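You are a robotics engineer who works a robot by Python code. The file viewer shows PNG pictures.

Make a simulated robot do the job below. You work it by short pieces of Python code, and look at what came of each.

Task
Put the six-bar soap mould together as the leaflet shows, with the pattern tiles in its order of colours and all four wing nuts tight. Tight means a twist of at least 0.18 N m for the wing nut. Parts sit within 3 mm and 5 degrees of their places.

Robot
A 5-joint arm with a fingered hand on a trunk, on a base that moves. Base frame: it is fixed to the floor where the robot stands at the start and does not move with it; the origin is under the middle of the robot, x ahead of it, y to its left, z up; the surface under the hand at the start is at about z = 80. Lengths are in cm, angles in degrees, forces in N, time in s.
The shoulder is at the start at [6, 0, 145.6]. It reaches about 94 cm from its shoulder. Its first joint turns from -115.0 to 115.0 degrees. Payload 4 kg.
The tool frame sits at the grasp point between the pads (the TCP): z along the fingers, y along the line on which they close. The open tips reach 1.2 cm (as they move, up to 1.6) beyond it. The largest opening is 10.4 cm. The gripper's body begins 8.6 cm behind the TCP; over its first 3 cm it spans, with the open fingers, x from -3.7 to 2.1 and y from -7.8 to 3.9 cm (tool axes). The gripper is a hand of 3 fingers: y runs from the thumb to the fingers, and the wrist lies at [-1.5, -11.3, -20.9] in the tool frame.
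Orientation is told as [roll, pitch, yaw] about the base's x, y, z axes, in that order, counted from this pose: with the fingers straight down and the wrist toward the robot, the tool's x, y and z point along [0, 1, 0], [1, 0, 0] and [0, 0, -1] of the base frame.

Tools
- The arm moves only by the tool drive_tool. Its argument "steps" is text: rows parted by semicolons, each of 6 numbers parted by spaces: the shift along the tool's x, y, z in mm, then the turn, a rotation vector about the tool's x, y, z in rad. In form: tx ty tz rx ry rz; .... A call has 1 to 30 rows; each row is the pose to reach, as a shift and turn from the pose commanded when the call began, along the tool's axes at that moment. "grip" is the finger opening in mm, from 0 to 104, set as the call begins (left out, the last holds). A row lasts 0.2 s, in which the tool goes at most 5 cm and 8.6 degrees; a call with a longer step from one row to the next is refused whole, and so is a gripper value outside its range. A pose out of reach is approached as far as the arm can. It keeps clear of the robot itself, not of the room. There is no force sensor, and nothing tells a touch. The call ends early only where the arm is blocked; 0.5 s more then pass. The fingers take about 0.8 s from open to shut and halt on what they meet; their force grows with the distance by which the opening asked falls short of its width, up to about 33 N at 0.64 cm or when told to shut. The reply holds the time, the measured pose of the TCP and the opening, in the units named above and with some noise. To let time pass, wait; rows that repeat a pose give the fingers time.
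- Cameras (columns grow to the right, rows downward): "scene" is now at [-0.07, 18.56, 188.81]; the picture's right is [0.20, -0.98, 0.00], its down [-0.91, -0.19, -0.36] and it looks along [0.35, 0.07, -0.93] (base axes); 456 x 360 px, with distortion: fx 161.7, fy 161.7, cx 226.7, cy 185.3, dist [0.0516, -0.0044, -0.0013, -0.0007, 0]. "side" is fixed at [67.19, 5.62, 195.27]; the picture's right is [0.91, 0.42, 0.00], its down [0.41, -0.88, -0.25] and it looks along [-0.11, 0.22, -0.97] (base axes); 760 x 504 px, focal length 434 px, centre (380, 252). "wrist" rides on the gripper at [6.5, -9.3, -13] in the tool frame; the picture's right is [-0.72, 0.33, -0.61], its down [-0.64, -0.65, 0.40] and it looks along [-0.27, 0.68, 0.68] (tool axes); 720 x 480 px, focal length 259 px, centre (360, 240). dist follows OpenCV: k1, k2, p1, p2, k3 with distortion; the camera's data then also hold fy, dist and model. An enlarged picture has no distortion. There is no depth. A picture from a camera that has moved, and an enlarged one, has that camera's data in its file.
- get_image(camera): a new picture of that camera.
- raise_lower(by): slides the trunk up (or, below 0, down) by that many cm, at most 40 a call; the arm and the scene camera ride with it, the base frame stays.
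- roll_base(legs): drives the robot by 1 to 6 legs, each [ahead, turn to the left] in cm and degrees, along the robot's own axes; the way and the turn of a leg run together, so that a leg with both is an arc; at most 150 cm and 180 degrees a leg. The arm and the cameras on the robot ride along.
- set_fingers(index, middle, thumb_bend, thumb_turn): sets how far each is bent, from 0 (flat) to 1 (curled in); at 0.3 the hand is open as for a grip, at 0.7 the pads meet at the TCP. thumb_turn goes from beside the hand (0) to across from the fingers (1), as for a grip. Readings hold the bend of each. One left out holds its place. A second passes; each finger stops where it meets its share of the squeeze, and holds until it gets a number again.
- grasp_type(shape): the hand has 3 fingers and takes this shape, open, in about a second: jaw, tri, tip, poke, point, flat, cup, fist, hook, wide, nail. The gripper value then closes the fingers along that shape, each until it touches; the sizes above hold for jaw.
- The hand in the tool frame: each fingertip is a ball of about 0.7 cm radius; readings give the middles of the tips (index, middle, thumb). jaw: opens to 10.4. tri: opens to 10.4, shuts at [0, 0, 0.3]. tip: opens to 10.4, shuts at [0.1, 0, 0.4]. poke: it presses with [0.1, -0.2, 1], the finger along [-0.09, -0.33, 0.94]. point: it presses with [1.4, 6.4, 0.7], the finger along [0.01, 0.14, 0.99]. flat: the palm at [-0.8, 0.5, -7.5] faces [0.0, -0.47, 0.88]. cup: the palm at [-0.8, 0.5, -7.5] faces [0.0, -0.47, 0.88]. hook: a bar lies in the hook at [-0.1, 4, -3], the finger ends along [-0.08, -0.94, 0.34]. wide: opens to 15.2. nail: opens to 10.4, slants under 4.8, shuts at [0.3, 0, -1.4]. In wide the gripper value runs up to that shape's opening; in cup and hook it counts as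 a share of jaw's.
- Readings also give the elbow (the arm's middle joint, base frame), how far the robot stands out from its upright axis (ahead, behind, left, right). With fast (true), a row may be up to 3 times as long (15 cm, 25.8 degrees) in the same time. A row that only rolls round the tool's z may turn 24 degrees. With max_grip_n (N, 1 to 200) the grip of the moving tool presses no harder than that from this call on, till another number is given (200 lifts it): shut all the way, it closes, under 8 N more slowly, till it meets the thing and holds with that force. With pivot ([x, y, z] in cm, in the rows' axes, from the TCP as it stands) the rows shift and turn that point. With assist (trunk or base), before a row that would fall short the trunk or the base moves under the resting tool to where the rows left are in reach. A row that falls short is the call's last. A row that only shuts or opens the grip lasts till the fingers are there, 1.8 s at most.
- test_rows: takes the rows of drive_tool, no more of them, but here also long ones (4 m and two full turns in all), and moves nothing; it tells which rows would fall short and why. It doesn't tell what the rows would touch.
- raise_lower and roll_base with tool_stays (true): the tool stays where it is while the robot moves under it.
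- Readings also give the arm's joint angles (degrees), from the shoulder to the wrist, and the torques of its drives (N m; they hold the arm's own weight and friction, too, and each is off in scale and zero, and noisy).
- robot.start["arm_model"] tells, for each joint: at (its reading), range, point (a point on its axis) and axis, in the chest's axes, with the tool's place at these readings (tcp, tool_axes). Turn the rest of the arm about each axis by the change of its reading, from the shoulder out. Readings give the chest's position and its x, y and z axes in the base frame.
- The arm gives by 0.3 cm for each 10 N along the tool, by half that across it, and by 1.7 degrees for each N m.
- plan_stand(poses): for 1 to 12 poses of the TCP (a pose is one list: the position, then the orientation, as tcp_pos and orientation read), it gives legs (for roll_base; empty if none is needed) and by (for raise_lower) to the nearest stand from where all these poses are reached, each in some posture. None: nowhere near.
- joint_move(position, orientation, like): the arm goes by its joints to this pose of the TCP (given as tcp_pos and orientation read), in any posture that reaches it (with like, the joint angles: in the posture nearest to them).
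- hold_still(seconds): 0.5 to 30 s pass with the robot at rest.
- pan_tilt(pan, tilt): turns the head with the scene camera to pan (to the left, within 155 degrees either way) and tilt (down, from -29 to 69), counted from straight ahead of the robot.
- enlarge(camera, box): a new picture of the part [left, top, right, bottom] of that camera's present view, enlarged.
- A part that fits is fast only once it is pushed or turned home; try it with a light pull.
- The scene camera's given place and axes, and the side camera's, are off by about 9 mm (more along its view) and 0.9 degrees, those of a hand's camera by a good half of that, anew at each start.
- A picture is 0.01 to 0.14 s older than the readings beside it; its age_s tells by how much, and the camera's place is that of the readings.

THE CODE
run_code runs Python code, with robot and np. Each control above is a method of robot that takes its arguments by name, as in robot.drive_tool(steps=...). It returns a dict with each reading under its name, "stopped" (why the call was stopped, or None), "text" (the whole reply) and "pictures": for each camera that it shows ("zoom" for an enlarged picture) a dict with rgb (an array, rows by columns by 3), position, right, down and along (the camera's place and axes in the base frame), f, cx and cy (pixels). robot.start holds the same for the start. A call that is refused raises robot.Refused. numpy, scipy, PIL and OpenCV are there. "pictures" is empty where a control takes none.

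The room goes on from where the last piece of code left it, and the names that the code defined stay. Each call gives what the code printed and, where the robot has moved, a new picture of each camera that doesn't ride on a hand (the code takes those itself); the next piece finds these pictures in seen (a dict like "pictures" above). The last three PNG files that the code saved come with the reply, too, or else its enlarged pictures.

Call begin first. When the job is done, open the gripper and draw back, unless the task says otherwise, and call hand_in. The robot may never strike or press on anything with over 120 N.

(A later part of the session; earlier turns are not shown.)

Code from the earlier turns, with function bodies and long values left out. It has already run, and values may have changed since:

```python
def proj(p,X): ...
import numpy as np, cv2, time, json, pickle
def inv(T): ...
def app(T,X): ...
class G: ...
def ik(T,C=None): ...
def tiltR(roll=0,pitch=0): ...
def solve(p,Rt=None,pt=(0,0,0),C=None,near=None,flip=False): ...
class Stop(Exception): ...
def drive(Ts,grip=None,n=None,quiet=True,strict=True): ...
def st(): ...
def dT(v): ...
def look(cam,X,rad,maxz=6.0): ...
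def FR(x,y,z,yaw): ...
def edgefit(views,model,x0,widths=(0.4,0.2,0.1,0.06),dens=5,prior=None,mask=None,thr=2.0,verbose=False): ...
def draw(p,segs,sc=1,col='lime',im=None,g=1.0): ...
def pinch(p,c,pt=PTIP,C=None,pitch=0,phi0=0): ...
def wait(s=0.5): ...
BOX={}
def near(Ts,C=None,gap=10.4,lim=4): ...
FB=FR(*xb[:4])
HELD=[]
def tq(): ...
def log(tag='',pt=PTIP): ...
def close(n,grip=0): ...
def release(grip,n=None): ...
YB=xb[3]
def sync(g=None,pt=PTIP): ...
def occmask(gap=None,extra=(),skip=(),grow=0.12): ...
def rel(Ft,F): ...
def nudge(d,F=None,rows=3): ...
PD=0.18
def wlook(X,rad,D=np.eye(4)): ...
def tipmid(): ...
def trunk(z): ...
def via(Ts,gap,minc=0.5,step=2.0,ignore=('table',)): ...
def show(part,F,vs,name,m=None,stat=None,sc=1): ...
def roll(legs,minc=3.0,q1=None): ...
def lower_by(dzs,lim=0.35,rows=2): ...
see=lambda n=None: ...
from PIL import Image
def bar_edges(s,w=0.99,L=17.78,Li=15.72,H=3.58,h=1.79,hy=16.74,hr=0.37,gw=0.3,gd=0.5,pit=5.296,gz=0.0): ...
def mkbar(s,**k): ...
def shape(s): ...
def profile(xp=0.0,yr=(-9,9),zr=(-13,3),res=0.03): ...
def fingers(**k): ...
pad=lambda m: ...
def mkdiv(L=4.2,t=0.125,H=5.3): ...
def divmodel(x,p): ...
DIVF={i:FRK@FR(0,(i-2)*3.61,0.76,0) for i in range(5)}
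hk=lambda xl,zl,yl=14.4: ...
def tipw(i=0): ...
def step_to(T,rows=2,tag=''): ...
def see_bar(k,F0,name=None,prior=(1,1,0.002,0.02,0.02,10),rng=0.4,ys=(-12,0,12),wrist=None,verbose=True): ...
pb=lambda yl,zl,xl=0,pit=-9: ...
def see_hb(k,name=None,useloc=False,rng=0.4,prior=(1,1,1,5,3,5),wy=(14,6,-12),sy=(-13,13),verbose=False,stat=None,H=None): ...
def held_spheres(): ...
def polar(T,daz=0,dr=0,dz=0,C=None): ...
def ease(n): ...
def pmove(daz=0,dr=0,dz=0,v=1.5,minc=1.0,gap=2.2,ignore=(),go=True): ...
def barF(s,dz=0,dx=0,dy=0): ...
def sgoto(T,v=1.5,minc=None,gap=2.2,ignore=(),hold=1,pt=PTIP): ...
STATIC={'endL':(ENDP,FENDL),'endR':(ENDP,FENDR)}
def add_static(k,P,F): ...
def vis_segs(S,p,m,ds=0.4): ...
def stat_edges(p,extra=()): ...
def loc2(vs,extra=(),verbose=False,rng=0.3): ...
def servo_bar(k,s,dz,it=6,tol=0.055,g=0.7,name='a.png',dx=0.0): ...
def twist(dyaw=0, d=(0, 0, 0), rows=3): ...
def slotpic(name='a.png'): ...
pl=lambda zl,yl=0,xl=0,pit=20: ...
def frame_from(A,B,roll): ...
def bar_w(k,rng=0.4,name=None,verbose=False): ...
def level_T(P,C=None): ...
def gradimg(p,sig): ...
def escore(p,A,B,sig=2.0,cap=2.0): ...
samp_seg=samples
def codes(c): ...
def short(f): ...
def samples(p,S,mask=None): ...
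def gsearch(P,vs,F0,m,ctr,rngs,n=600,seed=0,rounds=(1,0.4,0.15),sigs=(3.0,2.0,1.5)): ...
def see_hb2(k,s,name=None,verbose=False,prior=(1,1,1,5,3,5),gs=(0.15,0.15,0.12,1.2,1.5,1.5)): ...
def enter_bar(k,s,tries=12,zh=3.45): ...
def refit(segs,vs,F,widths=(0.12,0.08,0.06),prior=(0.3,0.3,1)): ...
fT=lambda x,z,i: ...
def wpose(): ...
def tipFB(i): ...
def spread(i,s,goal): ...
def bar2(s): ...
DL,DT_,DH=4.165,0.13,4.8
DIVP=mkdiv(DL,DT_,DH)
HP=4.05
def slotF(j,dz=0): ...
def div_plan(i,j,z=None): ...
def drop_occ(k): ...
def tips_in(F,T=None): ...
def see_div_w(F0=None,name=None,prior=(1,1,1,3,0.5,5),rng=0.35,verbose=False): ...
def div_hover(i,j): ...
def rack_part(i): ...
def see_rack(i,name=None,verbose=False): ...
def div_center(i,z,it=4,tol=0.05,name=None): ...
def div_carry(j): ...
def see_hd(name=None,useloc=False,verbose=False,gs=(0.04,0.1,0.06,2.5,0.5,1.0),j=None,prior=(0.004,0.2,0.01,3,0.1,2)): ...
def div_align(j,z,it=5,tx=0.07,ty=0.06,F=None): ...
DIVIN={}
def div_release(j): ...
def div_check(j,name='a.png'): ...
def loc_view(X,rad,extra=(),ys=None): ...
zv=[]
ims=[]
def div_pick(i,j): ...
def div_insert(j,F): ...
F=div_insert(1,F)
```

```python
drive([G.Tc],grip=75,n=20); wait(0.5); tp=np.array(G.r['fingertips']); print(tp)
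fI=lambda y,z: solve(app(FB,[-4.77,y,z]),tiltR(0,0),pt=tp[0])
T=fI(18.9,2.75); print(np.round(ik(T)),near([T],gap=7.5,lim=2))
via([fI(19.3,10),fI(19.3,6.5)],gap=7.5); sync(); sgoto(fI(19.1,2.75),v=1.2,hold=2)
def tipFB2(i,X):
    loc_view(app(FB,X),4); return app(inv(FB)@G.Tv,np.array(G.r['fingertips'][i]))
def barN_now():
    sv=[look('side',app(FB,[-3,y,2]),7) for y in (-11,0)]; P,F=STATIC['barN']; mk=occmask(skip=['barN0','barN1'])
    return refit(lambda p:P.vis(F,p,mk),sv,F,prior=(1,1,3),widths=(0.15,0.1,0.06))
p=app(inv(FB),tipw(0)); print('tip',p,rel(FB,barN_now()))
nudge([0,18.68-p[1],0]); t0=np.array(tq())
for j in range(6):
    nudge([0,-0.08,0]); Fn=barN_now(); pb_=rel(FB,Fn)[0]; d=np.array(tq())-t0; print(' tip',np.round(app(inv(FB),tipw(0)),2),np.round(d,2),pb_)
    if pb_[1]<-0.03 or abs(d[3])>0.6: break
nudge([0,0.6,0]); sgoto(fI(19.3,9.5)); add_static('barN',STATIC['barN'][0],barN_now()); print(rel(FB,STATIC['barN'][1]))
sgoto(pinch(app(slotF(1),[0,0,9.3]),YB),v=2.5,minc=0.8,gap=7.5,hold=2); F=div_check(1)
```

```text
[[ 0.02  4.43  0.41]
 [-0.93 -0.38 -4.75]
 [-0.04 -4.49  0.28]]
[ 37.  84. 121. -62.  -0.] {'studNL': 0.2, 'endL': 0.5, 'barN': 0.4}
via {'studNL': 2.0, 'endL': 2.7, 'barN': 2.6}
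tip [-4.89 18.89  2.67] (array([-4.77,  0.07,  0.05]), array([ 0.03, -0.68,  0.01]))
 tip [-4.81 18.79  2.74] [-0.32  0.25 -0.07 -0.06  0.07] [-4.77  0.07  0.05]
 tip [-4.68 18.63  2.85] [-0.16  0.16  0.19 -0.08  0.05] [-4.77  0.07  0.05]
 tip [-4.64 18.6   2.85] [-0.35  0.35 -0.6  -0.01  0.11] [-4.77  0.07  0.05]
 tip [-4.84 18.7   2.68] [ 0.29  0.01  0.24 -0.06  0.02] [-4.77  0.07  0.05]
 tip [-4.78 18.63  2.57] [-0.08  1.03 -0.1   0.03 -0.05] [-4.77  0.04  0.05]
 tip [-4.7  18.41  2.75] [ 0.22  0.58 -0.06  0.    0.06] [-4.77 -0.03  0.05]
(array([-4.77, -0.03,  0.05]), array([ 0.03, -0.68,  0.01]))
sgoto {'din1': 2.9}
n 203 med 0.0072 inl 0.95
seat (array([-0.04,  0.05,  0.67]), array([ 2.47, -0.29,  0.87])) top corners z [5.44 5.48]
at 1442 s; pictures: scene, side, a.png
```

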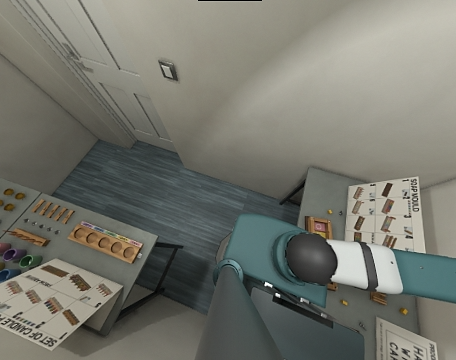

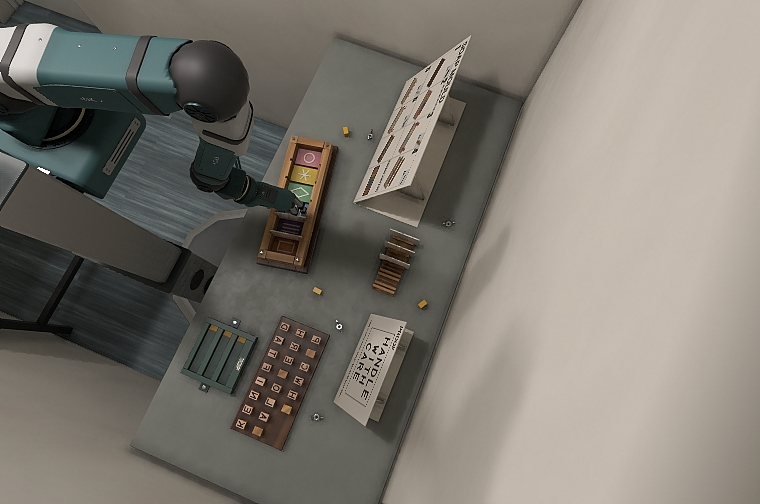

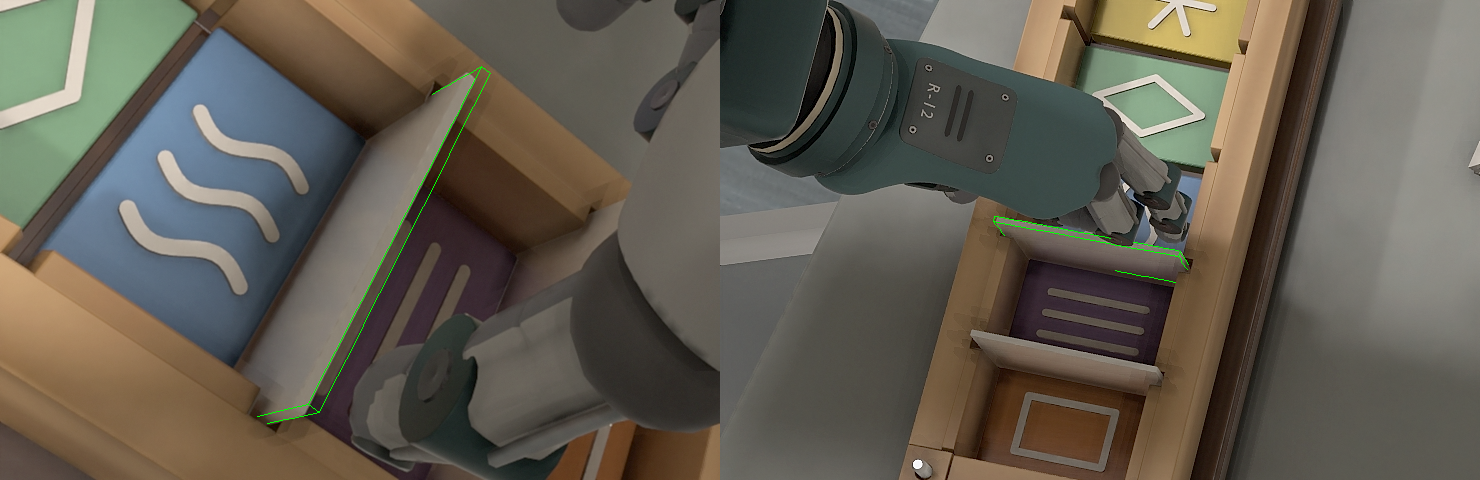

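```python
def slotF(j,dz=0): return FB@FR(0.03,(j-2)*5.296-0.05,dz,-0.2)
def div_check(j,name='a.png',move=True):
    drop_occ('din%d'%j); STATIC.pop('din%d'%j,None); F0=slotF(j,0.24)
    if move: sgoto(pinch(app(slotF(j),[-0.5,3.2,9.3]),YB),v=2.5,minc=0.8,gap=G.r['finger_gap'],hold=2)
    w=loc_view(app(F0,[0,0,4]),5.4,DIVP.occ(F0)); s=look('side',app(F0,[0,0,3]),6); m=occmask()
    top=[(np.array(a),np.array(b)) for a,b in DIVP.E if a[2]>4 and b[2]>4]
    def sc(p,F,E,sig):
        A,B=samp_seg([(app(F,a),app(F,b)) for a,b in E],0.12); ok=m(p,A,proj(p,A)); t,n=escore(p,A[ok],B[ok],sig,cap=8); return t/max(n,1)
    c=[(sc(s,F0@FR(dx,dy,0,da),top,1.0),dx,dy,da) for dx in np.arange(-0.5,0.31,0.08) for dy in np.arange(-0.3,0.46,0.04) for da in (-1,0,1)]
    _,dx,dy,da=max(c); F1=F0@FR(dx,dy,0,da)
    x=edgefit([s],lambda x,p:vis_top(F1@FR(x[0],x[1],0,x[2]),F1,top,s,m),np.zeros(3),widths=(0.07,0.05),dens=10,prior=(0.2,0.2,1)); F1=F1@FR(x[0],x[1],0,x[2])
    los=app(F1,[0,0,DH])-s['position']; los/=los[2]; zs=np.arange(-0.4,1.0,0.03)
    pr=np.array([sc(w,FR(*(los*z),0)@F1,top,1.2) for z in zs]); z=zs[pr.argmax()]; F=FR(*(los*z),0)@F1
    pk=[(round(zs[i]+5.04,2),round(pr[i],1)) for i in range(1,len(zs)-1) if pr[i]>pr[i-1] and pr[i]>pr[i+1]]
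    S={id(p):[(a,b) for a,b in top if m(p,app(F,(a+b)[None]/2),proj(p,app(F,(a+b)[None]/2)))[0]] for p in (w,s)}
    x=edgefit([w,s],lambda x,p:[(app(F@dT(x),a),app(F@dT(x),b)) for a,b in S[id(p)]],np.zeros(6),widths=(0.06,0.04),dens=10,prior=(1,1,1,0.01,1,1)); F=F@dT(x)
    tc=app(inv(slotF(j))@F,np.array([[-DL,0,DH],[DL,0,DH]])); print('peaks',pk,'top corners in slot',np.round(tc,2).tolist())
    show(DIVP,F,[w,s],name,m); DIVIN[j]=F; add_static('din%d'%j,DIVP,F); BOX['din%d'%j]=(F,[-4.2,-0.2,0],[4.2,0.2,4.85]); G.top=tc; return F
def vis_top(F,Fm,top,p,m):
    return [(app(F,a),app(F,b)) for a,b in top if m(p,app(Fm,(a+b)[None]/2),proj(p,app(Fm,(a+b)[None]/2)))[0]]
drive([G.Tc],grip=96,n=20); F=div_check(1); F=div_check(0,'b.png',move=False)
```

```text
sgoto {}
peaks [(np.float64(4.82), np.float64(0.7)), (np.float64(5.0), np.float64(5.3)), (np.float64(5.33), np.float64(6.9)), (np.float64(5.39), np.float64(6.9)), (np.float64(5.6), np.float64(3.7)), (np.float64(5.72), np.float64(1.1))] top corners in slot [[-4.17, -0.14, 5.35], [4.16, -0.07, 5.41]]
peaks [(np.float64(4.73), np.float64(2.6)), (np.float64(5.0), np.float64(6.1)), (np.float64(5.27), np.float64(3.9)), (np.float64(5.42), np.float64(3.8)), (np.float64(5.51), np.float64(4.4)), (np.float64(5.66), np.float64(3.4)), (np.float64(5.78), np.float64(7.6))] top corners in slot [[-3.8, -0.15, 5.81], [4.53, -0.17, 5.91]]
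at 1444 s; pictures: scene, side, a.png, b.png
```

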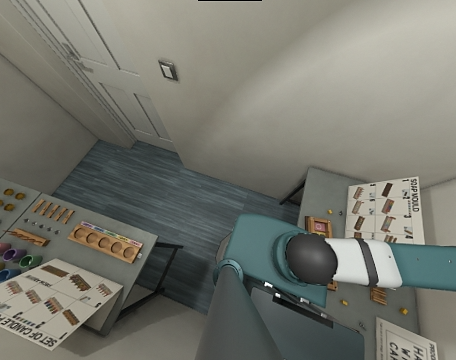

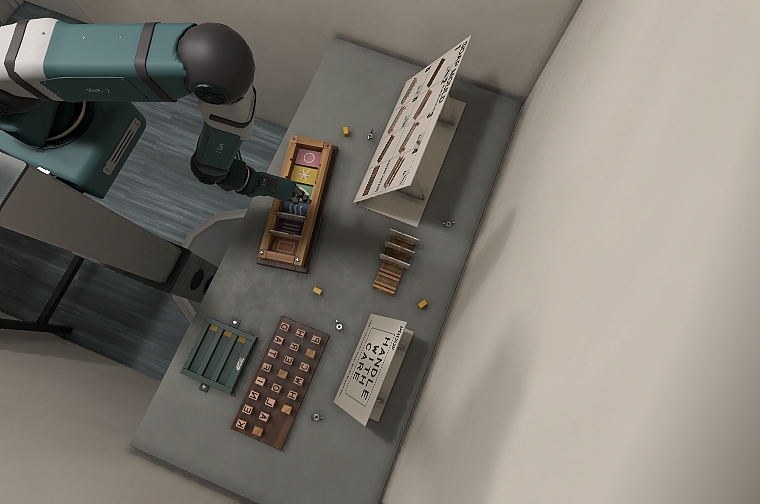

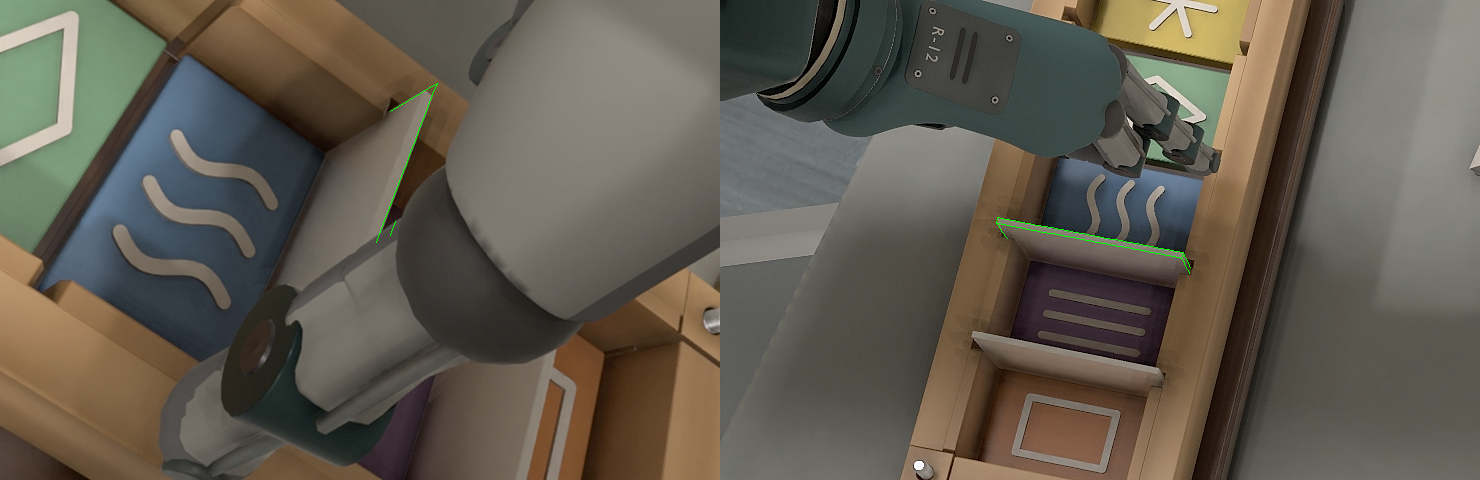

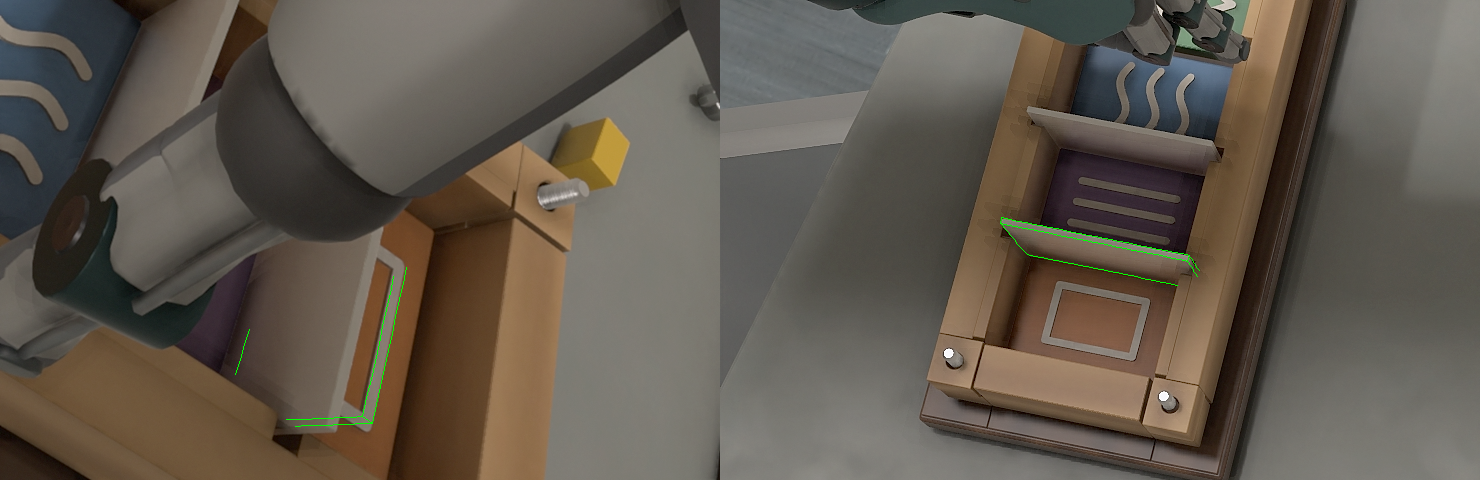

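```python
import inspect
for j in (0,1):
    F=slotF(j,0.24); DIVIN[j]=F
    add_static('din%d'%j,DIVP,F); BOX['din%d'%j]=(F,[-4.2,-0.2,0],[4.2,0.2,4.85])
st()
```

```text
tcp [28.91 32.57 91.53] ori [ 5.3  0.  14. ] err [-0.22 -0.09 -0.18] [0.1  0.02 0.06] gap 9.42 q [ 72.5  74.6 133.5 -65.3   8.6] cz 139.99
at 1444 s; pictures: none, as the robot has not moved
```

```python
X=app(FB,[0,-7,3])
w=loc_view(X,7.0); s=look('side',X,8)
m=occmask()
ims=[]
for p in (w,s):
    im=draw(p,DIVP.vis(DIVIN[0],p,m)); im=draw(p,DIVP.vis(DIVIN[1],p,m),im=im); ims.append(np.array(im)[:480,:720])
raw=[np.array(draw(p,[]))[:480,:720] for p in (w,s)]
print([a.shape for a in ims])
Image.fromarray(np.vstack([np.hstack(ims),np.hstack(raw)])).save('a.png')
```

```text
[(480, 720, 3), (480, 720, 3)]
at 1444 s; pictures: a.png
```

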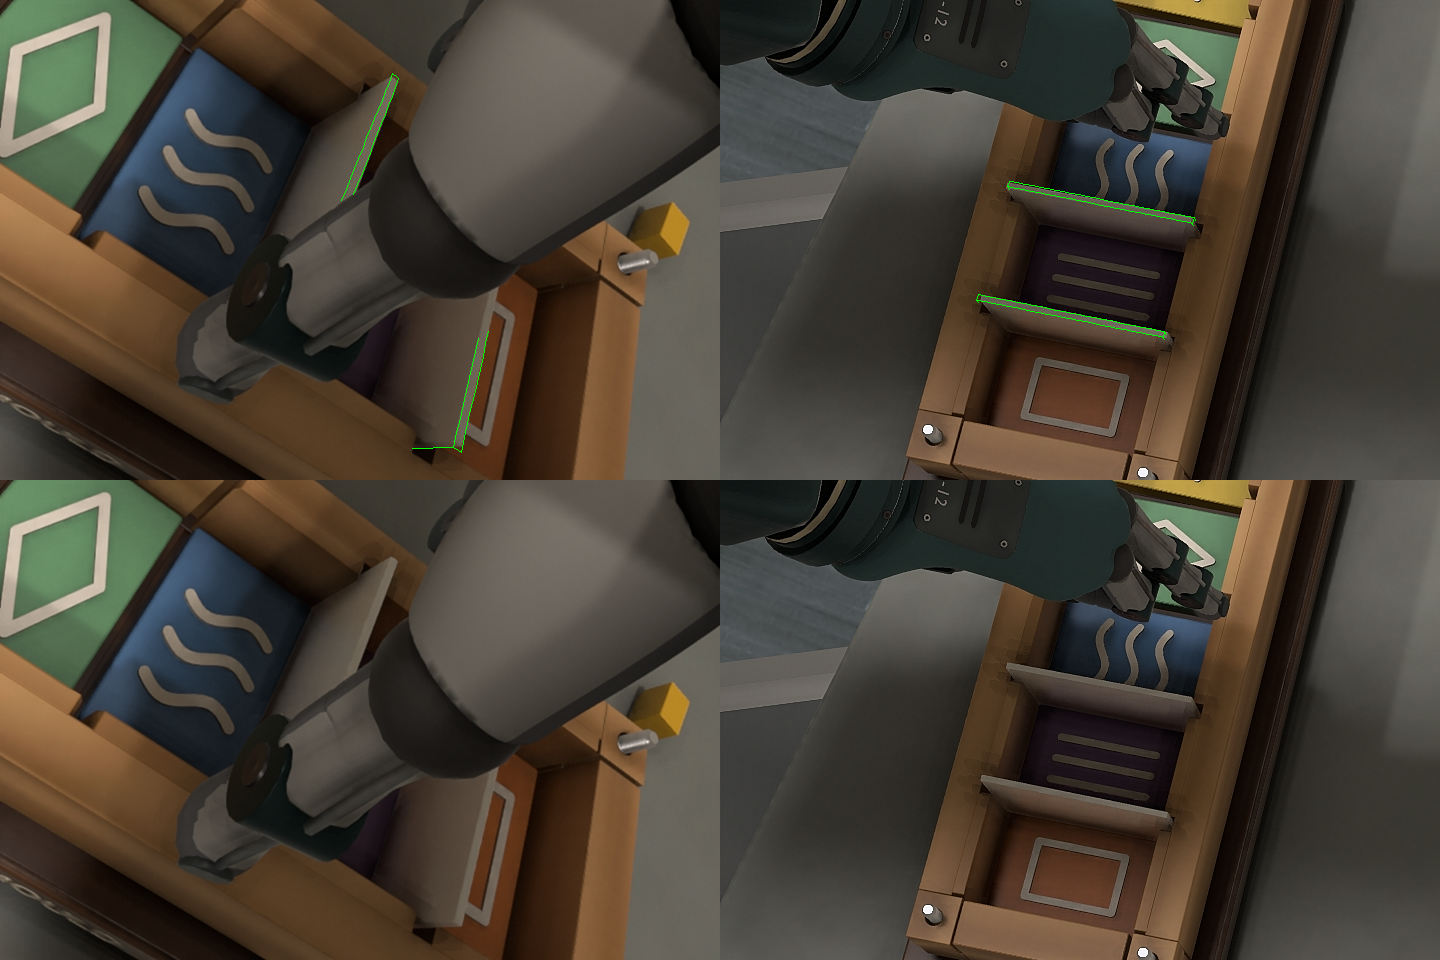

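```python
def div_note(j):
    F=slotF(j,0.24); DIVIN[j]=F; add_static('din%d'%j,DIVP,F); BOX['din%d'%j]=(F,[-4.2,-0.2,0],[4.2,0.2,4.85])
def div_show(j,name='a.png',js=None):
    X=app(slotF(j),[0,0,3]); w=loc_view(X,6.0,DIVP.occ(slotF(j,0.24))); s=look('side',X,7); m=occmask(); ims=[]
    for p in (w,s):
        im=None
        for k in (js or [j]): im=draw(p,DIVP.vis(slotF(k,0.24),p,m),im=im) if im is not None else draw(p,DIVP.vis(slotF(k,0.24),p,m))
        ims.append(np.array(im)[:480,:720])
    raw=[np.array(draw(p,[]))[:480,:720] for p in (w,s)]
    Image.fromarray(np.vstack([np.hstack(ims),np.hstack(raw)])).save(name)
def div_release(j):
    drive([G.Tc]*2,n=1.5); release(96); HELD[:]=[]; pmove(dz=4.5,v=1.2,minc=-1,gap=9.6)
    div_show(j)
pmove(dz=3,minc=1,gap=9.6); F=div_pick(2,2)
```

```text
pmove {}
legs [[7.1, 0.0]] margins {'right': 18.1, 'left': 32.8, 'table': 3.5, 't2': 25.5, 'leg': 17.6} q1 72 arm {'barF': 7.9, 'din1': 7.5}
base [-0.38 20.99 93.1 ]
via {}
  tips [[5.42, -0.06, 5.8], [-5.66, 0.02, 6.09]] yaw -0.41 sc 1.90 [-0.04 -0.09  0.18]
  tips [[5.53, -0.0, 5.79], [-5.55, -0.03, 6.07]] yaw 0.16 sc 1.90 [ 0.04 -0.15  0.12]
  tips [[5.53, -0.0, 5.79], [-5.55, -0.03, 6.06]] yaw 0.16 sc 1.90 [ 0.04 -0.15  0.12]
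  tips [[5.53, 0.09, 4.01], [-5.55, 0.06, 4.27]] yaw 0.16 sc 1.87 [ 0.   -0.04  0.18]
  tips [[5.5, -0.05, 4.01], [-5.58, -0.08, 4.25]] yaw 0.16 sc 1.84 [-0.07 -0.03 -0.  ]
  tips [[5.6, -0.02, 4.0], [-5.49, -0.05, 4.24]] yaw 0.15 sc 1.87 [-0.01 -0.07  0.18]
closed pt [60.34 30.77 84.87] err [ 0.02 -0.18 -0.08] [-0.17  0.02  0.1 ] gap 8.94 tq [ -1.09 -15.97  -3.3   -0.41   0.04] tips [-0.06  5.05  0.56 -0.9  -0.45 -5.28 -0.03 -4.82  0.44]
Traceback (most recent call last):
  File "code199", line 15, in <module>
    pmove(dz=3,minc=1,gap=9.6); F=div_pick(2,2)
                                  ~~~~~~~~^^^^^
  File "code192", line 11, in div_pick
    if not 7.6<G.r['finger_gap']<8.8: raise Stop('bad pinch')
                                      ^^^^^^^^^^^^^^^^^^^^^^^
Stop: bad pinch
at 1456 s; pictures: scene, side, a.png
```

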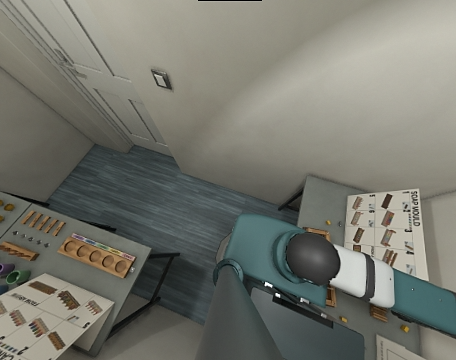

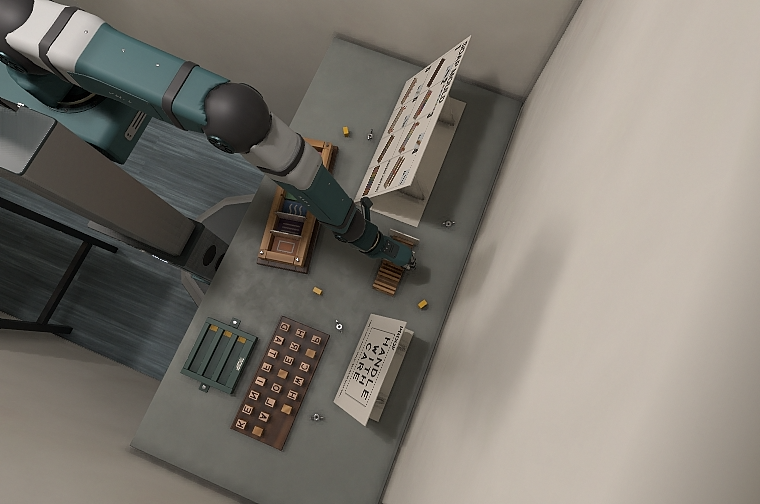

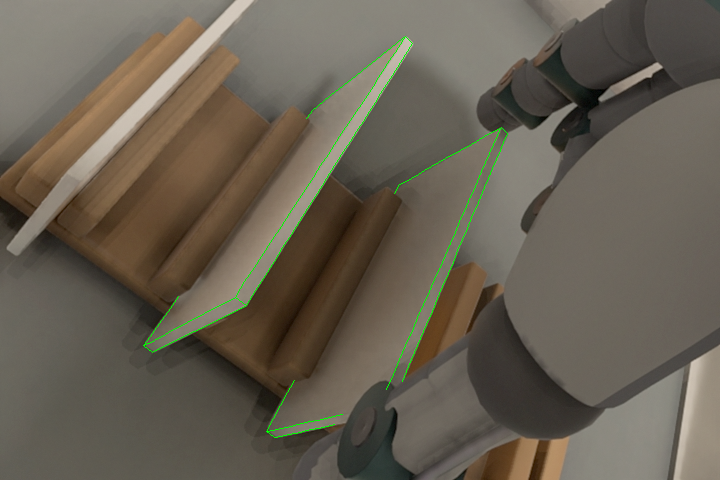

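```python
wait(1.0); log('now'); F=see_rack(2,'a.png'); print(tips_in(F), rel(DIVF[2],F))
print(G.r['text'])
```

```text
now pt [60.34 30.77 84.88] err [ 0.02 -0.18 -0.07] [-0.17  0.02  0.1 ] gap 8.9 tq [ -1.44 -15.5   -3.16  -0.37   0.1 ] tips [ 0.01  4.87  0.49 -0.9  -0.45 -5.28  0.03 -4.91  0.29]
[[ 4.97 -0.    3.88]
 [-4.82  0.01  4.02]] (array([ 0.01, -0.09,  0.21]), array([0.11, 0.35, 0.12]))
time_s: 1457.2
tcp_pos: [60.34, 30.78, 85.23]
orientation: [-0.9, 0.0, 3.9]
finger_gap: 8.9
shape: tip
bend: [0.35, 0.97, 0.39, 0.98]
fingertips: [[0.01, 4.87, 0.49], [-0.9, -0.45, -5.28], [0.03, -4.91, 0.29]]
joint angles: [90.5, 86.6, 0.0, 73.4, 0.0, -17.0, -1.5]
joint torques: [-1.44, -15.5, 1.03, -3.16, 0.16, -0.37, 0.1]
elbow: [33.57, 27.99, 138.35]
trunk travel left (down, up): [-91.3, 7.7]
robot x, y, heading: [-0.38, 20.99, 93.1]
stands out: [28.6, 28.6, 32.6, 66.9]
chest position: [-0.29, 20.53, 139.99]
chest axes: [[-0.0552, 0.9985, 0.0], [-0.9985, -0.0552, 0.0001], [0.0001, 0.0, 1.0]]
head pan, tilt: [19.9, 67.9]
at 1457 s; pictures: scene, side, a.png
```

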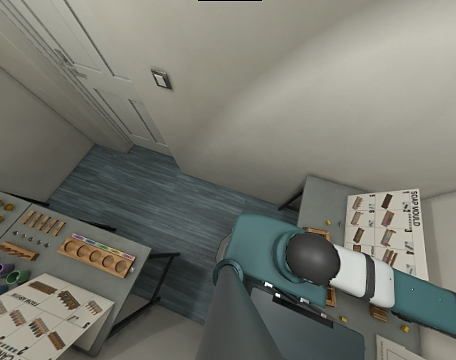

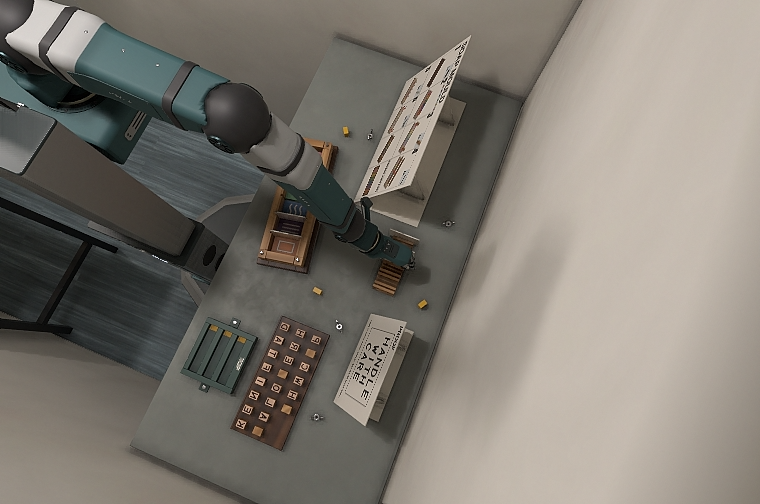

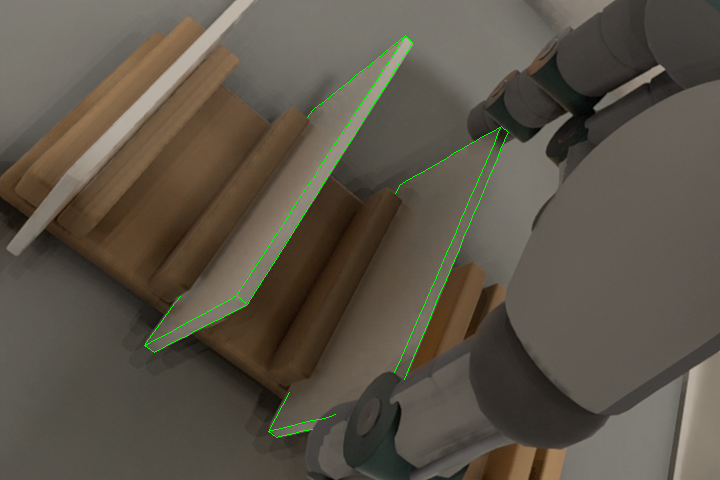

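```python
G.H0=inv(G.Tp)@F
G.H0[1,3]+=tipmid()-app(G.H0,[0,0,HP])[1]
pmove(dz=2.0,v=0.6,minc=-1,gap=8.3); F=see_hd('a.png',verbose=True,gs=(0.08,0.1,0.15,2.5,0.8,1.0),prior=(0.02,0.5,0.1,3,0.5,2)); G.H0=G.H.copy(); log('lifted'); print(rel(DIVF[2],F))
```

```text
pmove {'rack': 2.8, 'div3': 2.5}
n 160 med 0.0049 inl 0.99
  tips [[4.99, -0.01, 3.98], [-4.79, 0.01, 4.02]] sc 1.95 H pos [ 0.18 -0.19  4.39] rpy [-177.7   -0.9   90. ] 
lifted pt [60.33 30.87 86.68] err [ 0.01 -0.08 -0.27] [-0.17  0.02  0.1 ] gap 8.9 tq [ -1.63 -16.08  -4.28  -0.45   0.04] tips [ 0.01  4.87  0.49 -0.9  -0.45 -5.28  0.03 -4.91  0.29]
(array([-0.24,  0.02,  1.91]), array([1.45, 1.  , 0.22]))
at 1459 s; pictures: scene, side, a.png
```

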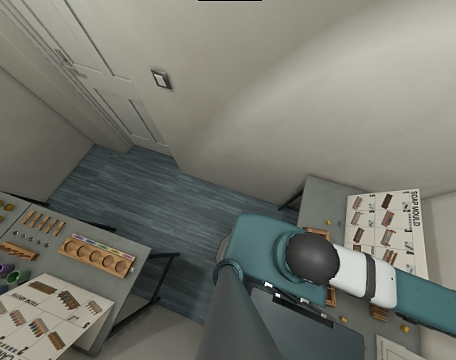

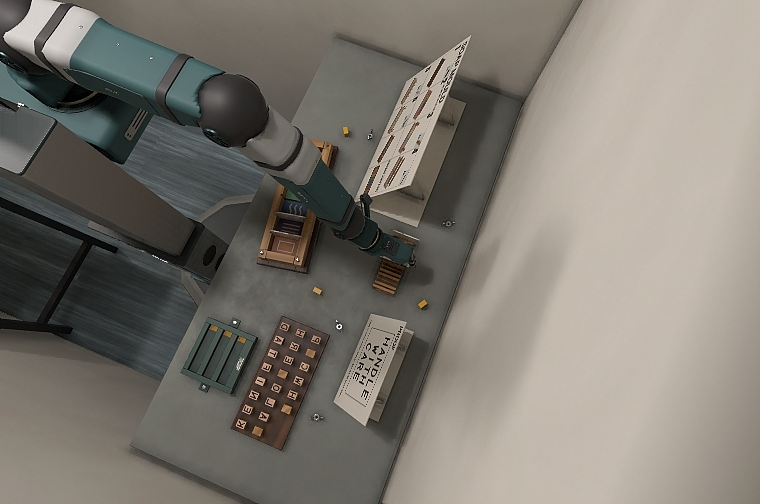

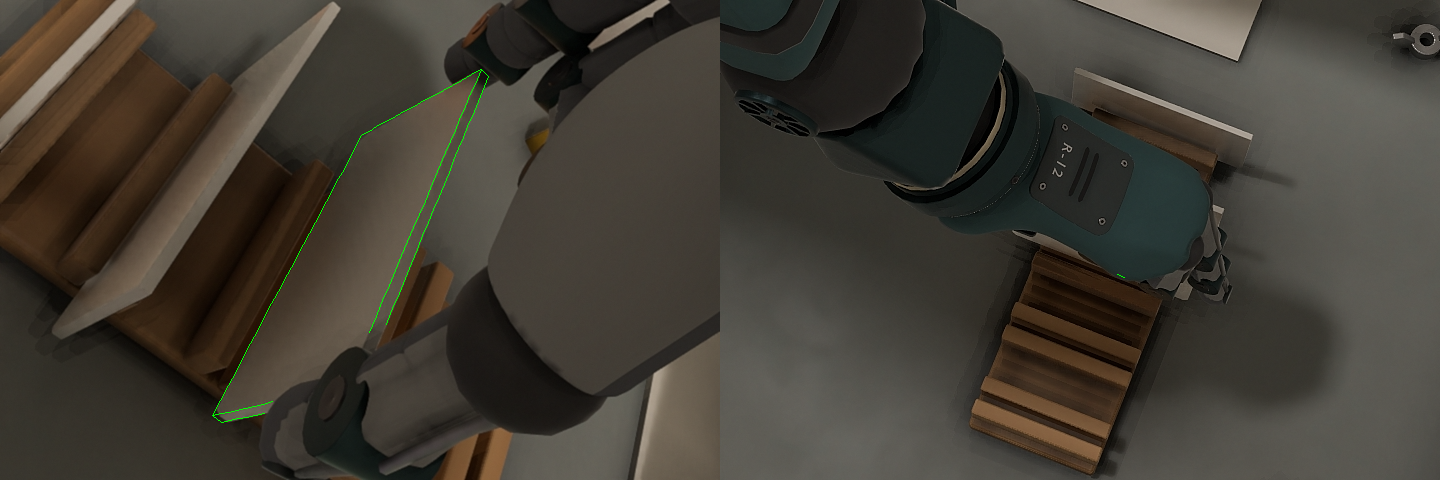

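```python
F=div_carry(2); F,ok=div_align(2,4.15,F=F,it=6); print(ok)
```

```text
pmove {'rack': 1.1, 'div3': 2.8, 'table': 3.1}
sgoto {}
lean 1.5324021165124246
n 653 med 0.0172 inl 0.9
n 172 med 0.0052 inl 0.96
  tips [[4.99, -0.05, 3.96], [-4.79, 0.01, 4.04]] sc 1.97 H pos [ 0.21 -0.16  4.38] rpy [-177.6   -0.7   89.8] (array([0.16, 0.03, 4.57]), array([ 1.42, -0.45,  0.23]))
  tips [[4.86, -0.06, 4.03], [-4.95, -0.03, 4.05]] sc 1.78 H pos [ 0.2  -0.15  4.44] rpy [-177.8   -1.    89.7] (array([-0.02, -0.01,  4.09]), array([ 1.23, -0.17,  0.41]))
True
at 1468 s; pictures: scene, side, a.png
```

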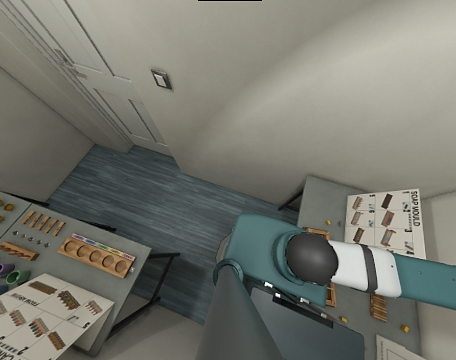

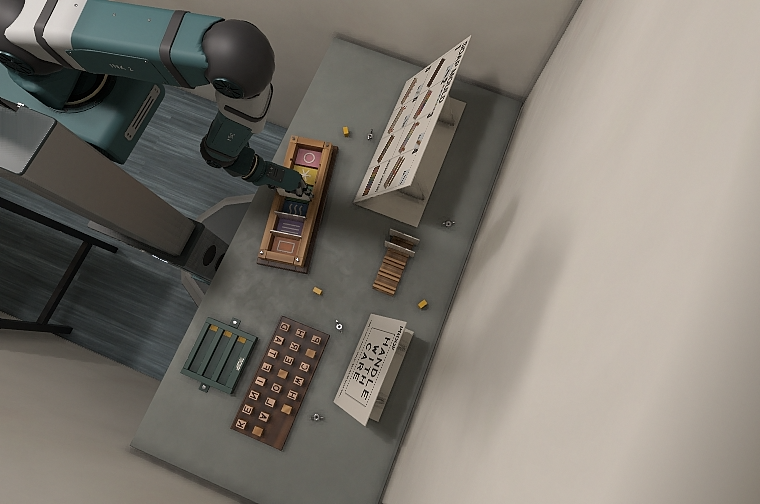

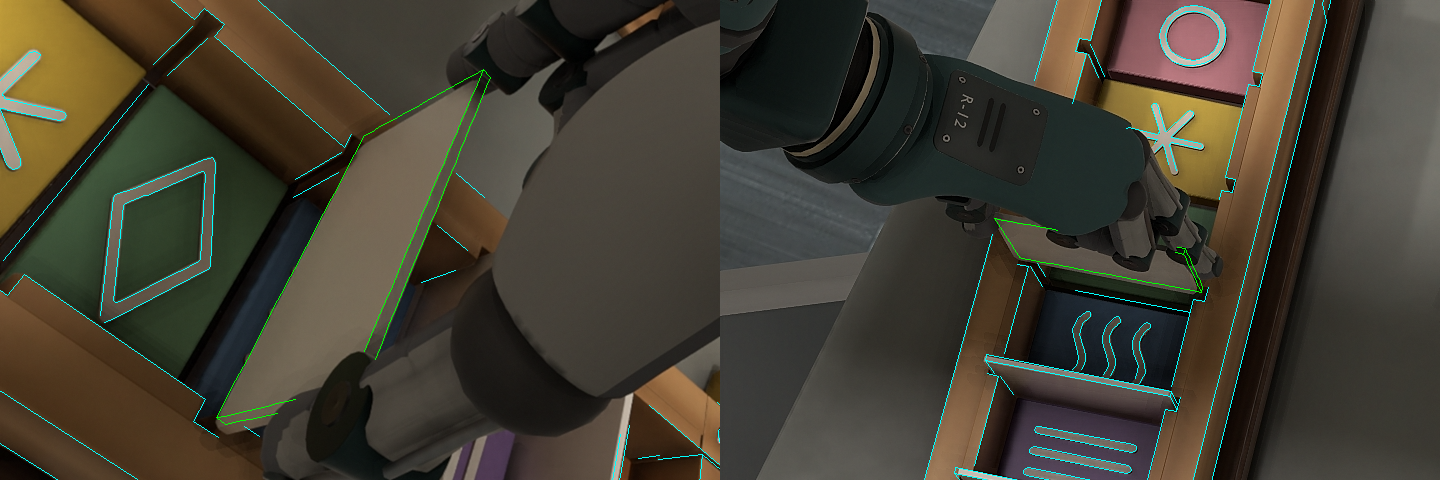

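```python
def div_in1(j):
    if not lower_by([0.25,0.2,0.2,0.25],lim=0.3): raise Stop('contact at groove mouth')
    F=see_hd('a.png',True,j=j); p,a=rel(slotF(j),F)
    if p[2]>3.5 or abs(a[1])>1.5 or abs(a[0])>5: raise Stop('not in')
    nudge([-p[0]*0.5,-tips_in(slotF(j),G.Tv)[:,1].mean()*0.5,0],rows=1)
    if not lower_by([(p[2]-1.5)/4]*4,lim=0.3): raise Stop('contact in groove')
    F=see_hd('a.png',True,j=j); print(tips_in(slotF(j),G.Tv).tolist()); return F
F=div_in1(2)
```

```text
dz 0.25 z 90.43 cmd 90.42 tq [ 0.46  0.4  -0.54  0.06 -0.04] gap 9.09
 dz 0.2 z 90.07 cmd 90.22 tq [ 0.05  0.74 -0.27  0.07 -0.01] gap 9.09
 dz 0.2 z 89.86 cmd 90.02 tq [ 0.37  0.31  0.12  0.11 -0.08] gap 9.09
 dz 0.25 z 89.74 cmd 89.77 tq [ 0.17  0.34 -0.05  0.11 -0.05] gap 9.09
  tips [[4.9, -0.08, 4.05], [-4.91, -0.05, 4.03]] sc 1.77 H pos [ 0.24 -0.21  4.43] rpy [-177.4   -1.2   89.7] (array([-0.02,  0.06,  3.22]), array([1.72, 0.05, 0.42]))
 dz 0.4309780179884264 z 89.24 cmd 89.34 tq [ 0.04 -0.33 -0.13 -0.04 -0.03] gap 9.09
 dz 0.4309780179884264 z 88.82 cmd 88.91 tq [-0.24  0.36  0.01 -0.07  0.03] gap 9.09
 dz 0.4309780179884264 z 88.34 cmd 88.48 tq [-0.28  0.54  0.26  0.09  0.01] gap 9.09
 dz 0.4309780179884264 z 87.91 cmd 88.05 tq [-0.19  0.26 -0.22 -0.05  0.04] gap 9.09
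  tips [[4.85, -0.11, 3.99], [-4.96, -0.08, 3.99]] sc 1.94 H pos [ 0.28 -0.14  4.38] rpy [-177.4   -1.    89.7] (array([0.01, 0.1 , 1.5 ]), array([ 1.69, -0.08,  0.38]))
[[4.85, -0.1, 5.49], [-4.96, -0.13, 5.48]]
at 1472 s; pictures: scene, side, a.png
```

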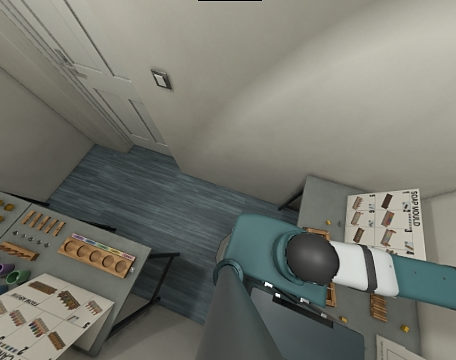

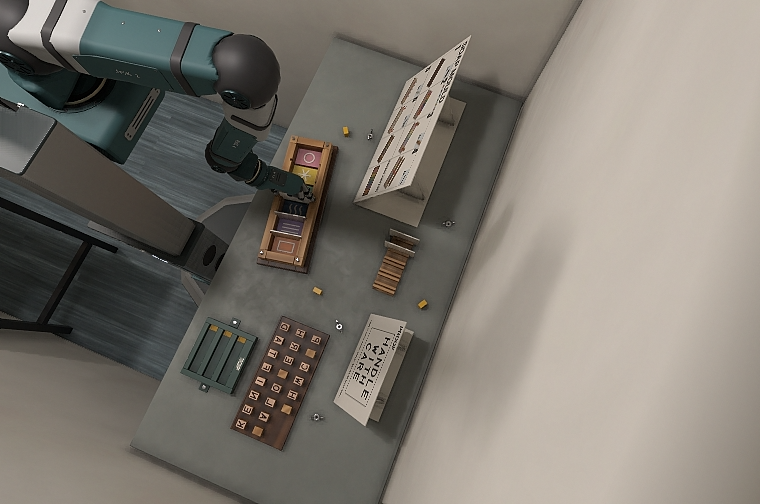

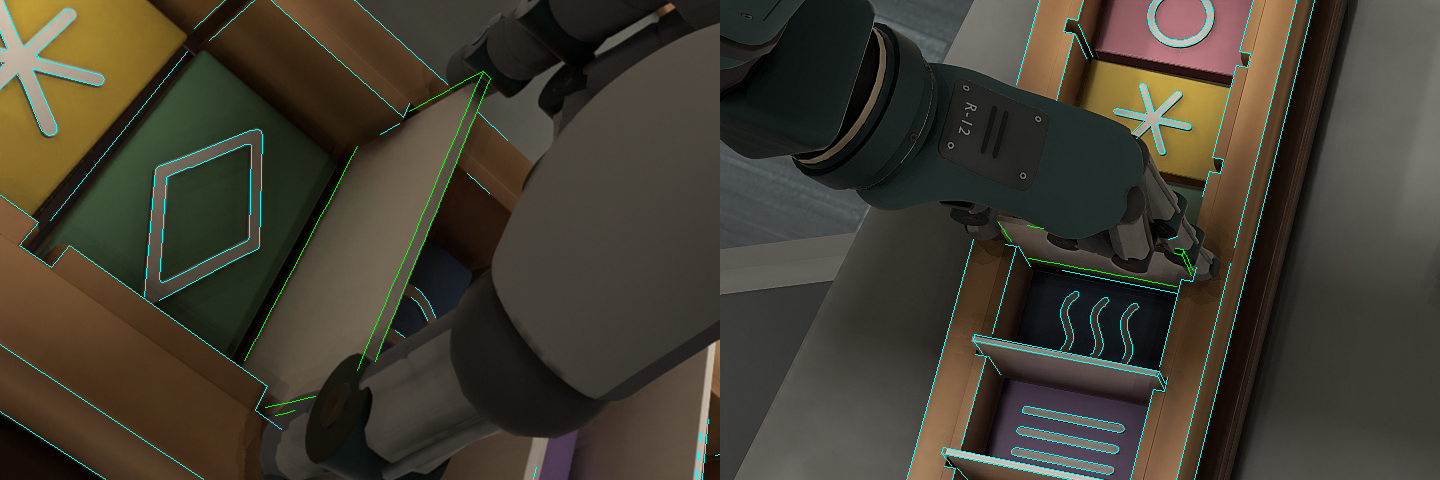

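```python
nudge([0,0.12,0]); F=see_hd('a.png',True,j=2); print(tips_in(slotF(2),G.Tv).tolist())
```

```text
tips [[4.94, -0.1, 3.96], [-4.87, -0.07, 3.98]] sc 1.96 H pos [ 0.17 -0.23  4.36] rpy [-178.8   -0.9   89.7] (array([-0.08,  0.1 ,  1.51]), array([ 0.39, -0.17,  0.41]))
[[4.85, 0.01, 5.48], [-4.96, -0.03, 5.48]]
at 1473 s; pictures: scene, side, a.png
```

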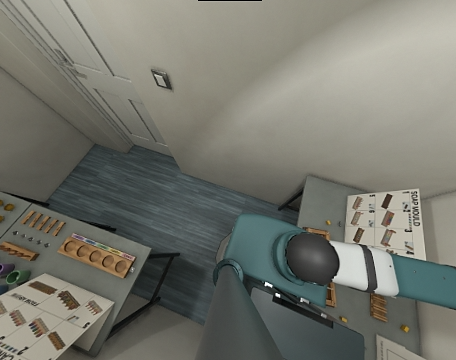

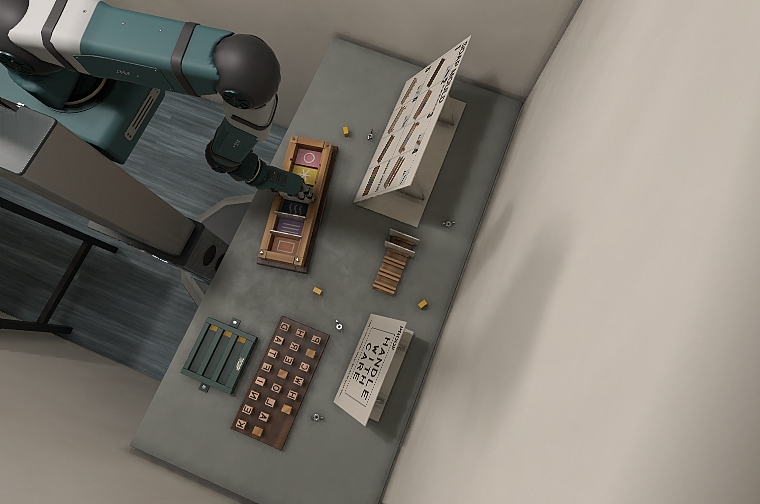

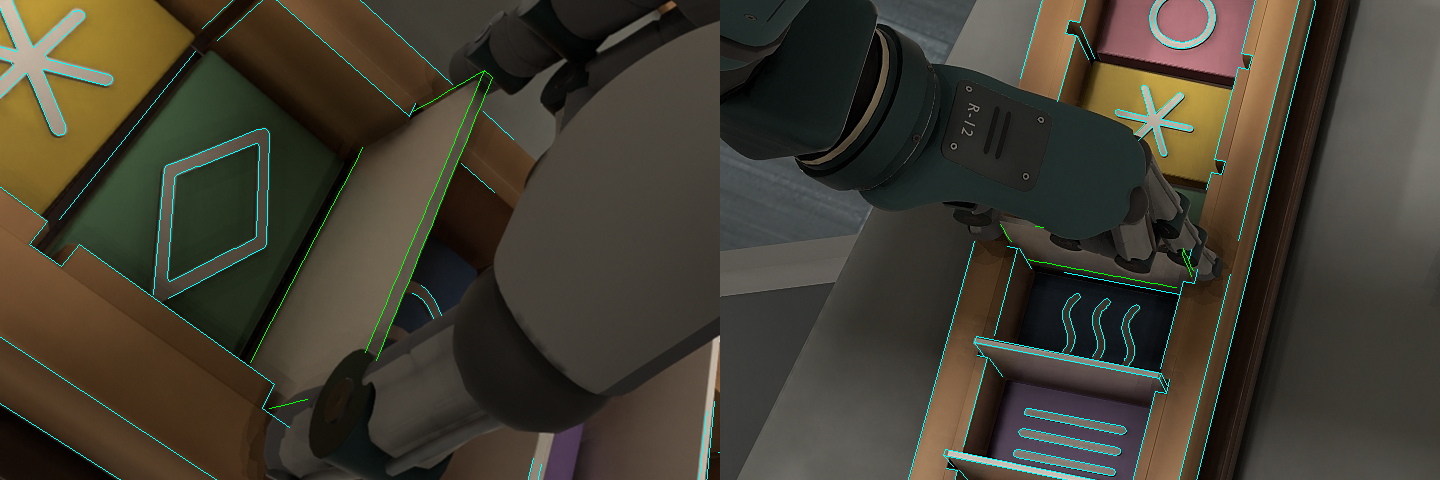

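```python
nudge([0.04,-0.11,0]); F=see_hd('a.png',True,j=2); print(tips_in(slotF(2),G.Tv).tolist())
p,a=rel(slotF(2),F)
if abs(p[1])<0.06:
    dz=tips_in(slotF(2),G.Tv)[:,2].mean()-4.55
    print(lower_by([dz/4]*4,lim=0.25)); F=see_hd('a.png',True,j=2); print(tips_in(slotF(2),G.Tv).tolist())
```

```text
tips [[4.87, -0.1, 4.02], [-4.94, -0.05, 4.04]] sc 1.96 H pos [ 0.26 -0.15  4.42] rpy [-177.3   -0.9   89.6] (array([0.02, 0.09, 1.44]), array([ 1.75, -0.18,  0.52]))
[[4.88, -0.09, 5.47], [-4.93, -0.13, 5.46]]
at 1474 s; pictures: scene, side, a.png
```

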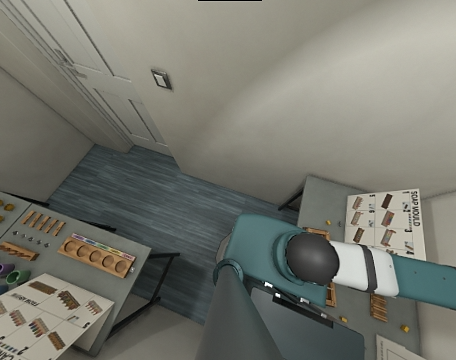

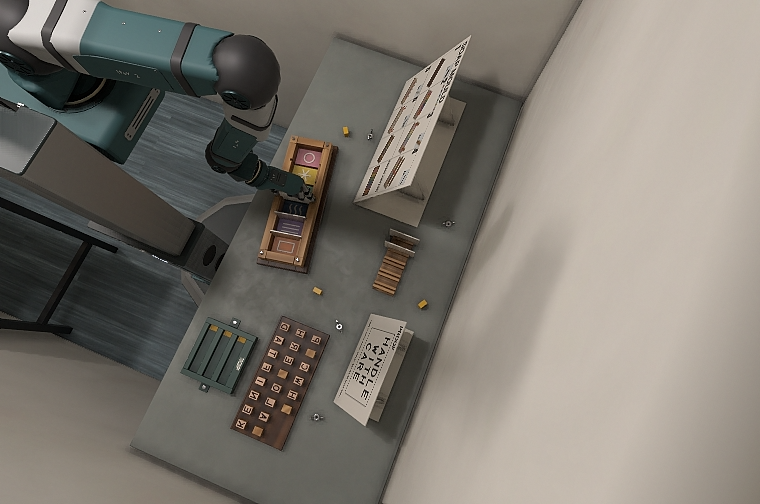

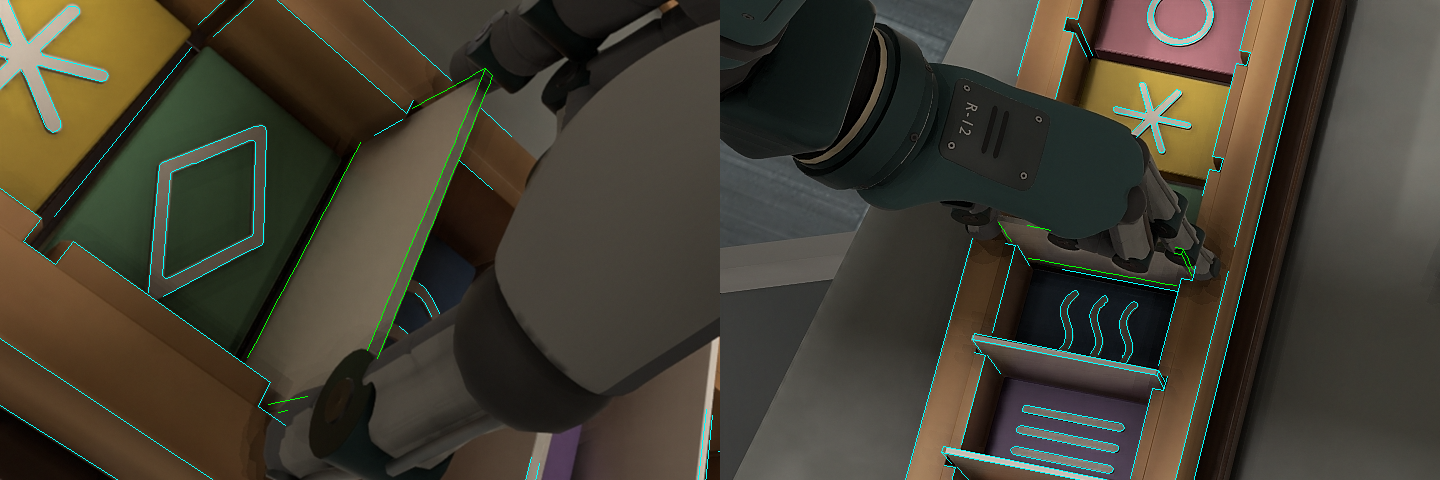

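```python
nudge([0,0.27,0]); F=see_hd('a.png',True,j=2); print(tips_in(slotF(2),G.Tv).tolist())
```

```text
tips [[4.85, -0.07, 3.99], [-4.8, -0.01, 3.96]] sc 1.87 H pos [ 0.25 -0.13  4.4 ] rpy [-177.6   -0.9   90. ] (array([-0.  ,  0.37,  1.46]), array([ 1.56, -0.19,  0.62]))
[[4.84, 0.24, 5.46], [-4.82, 0.2, 5.4]]
at 1475 s; pictures: scene, side, a.png
```

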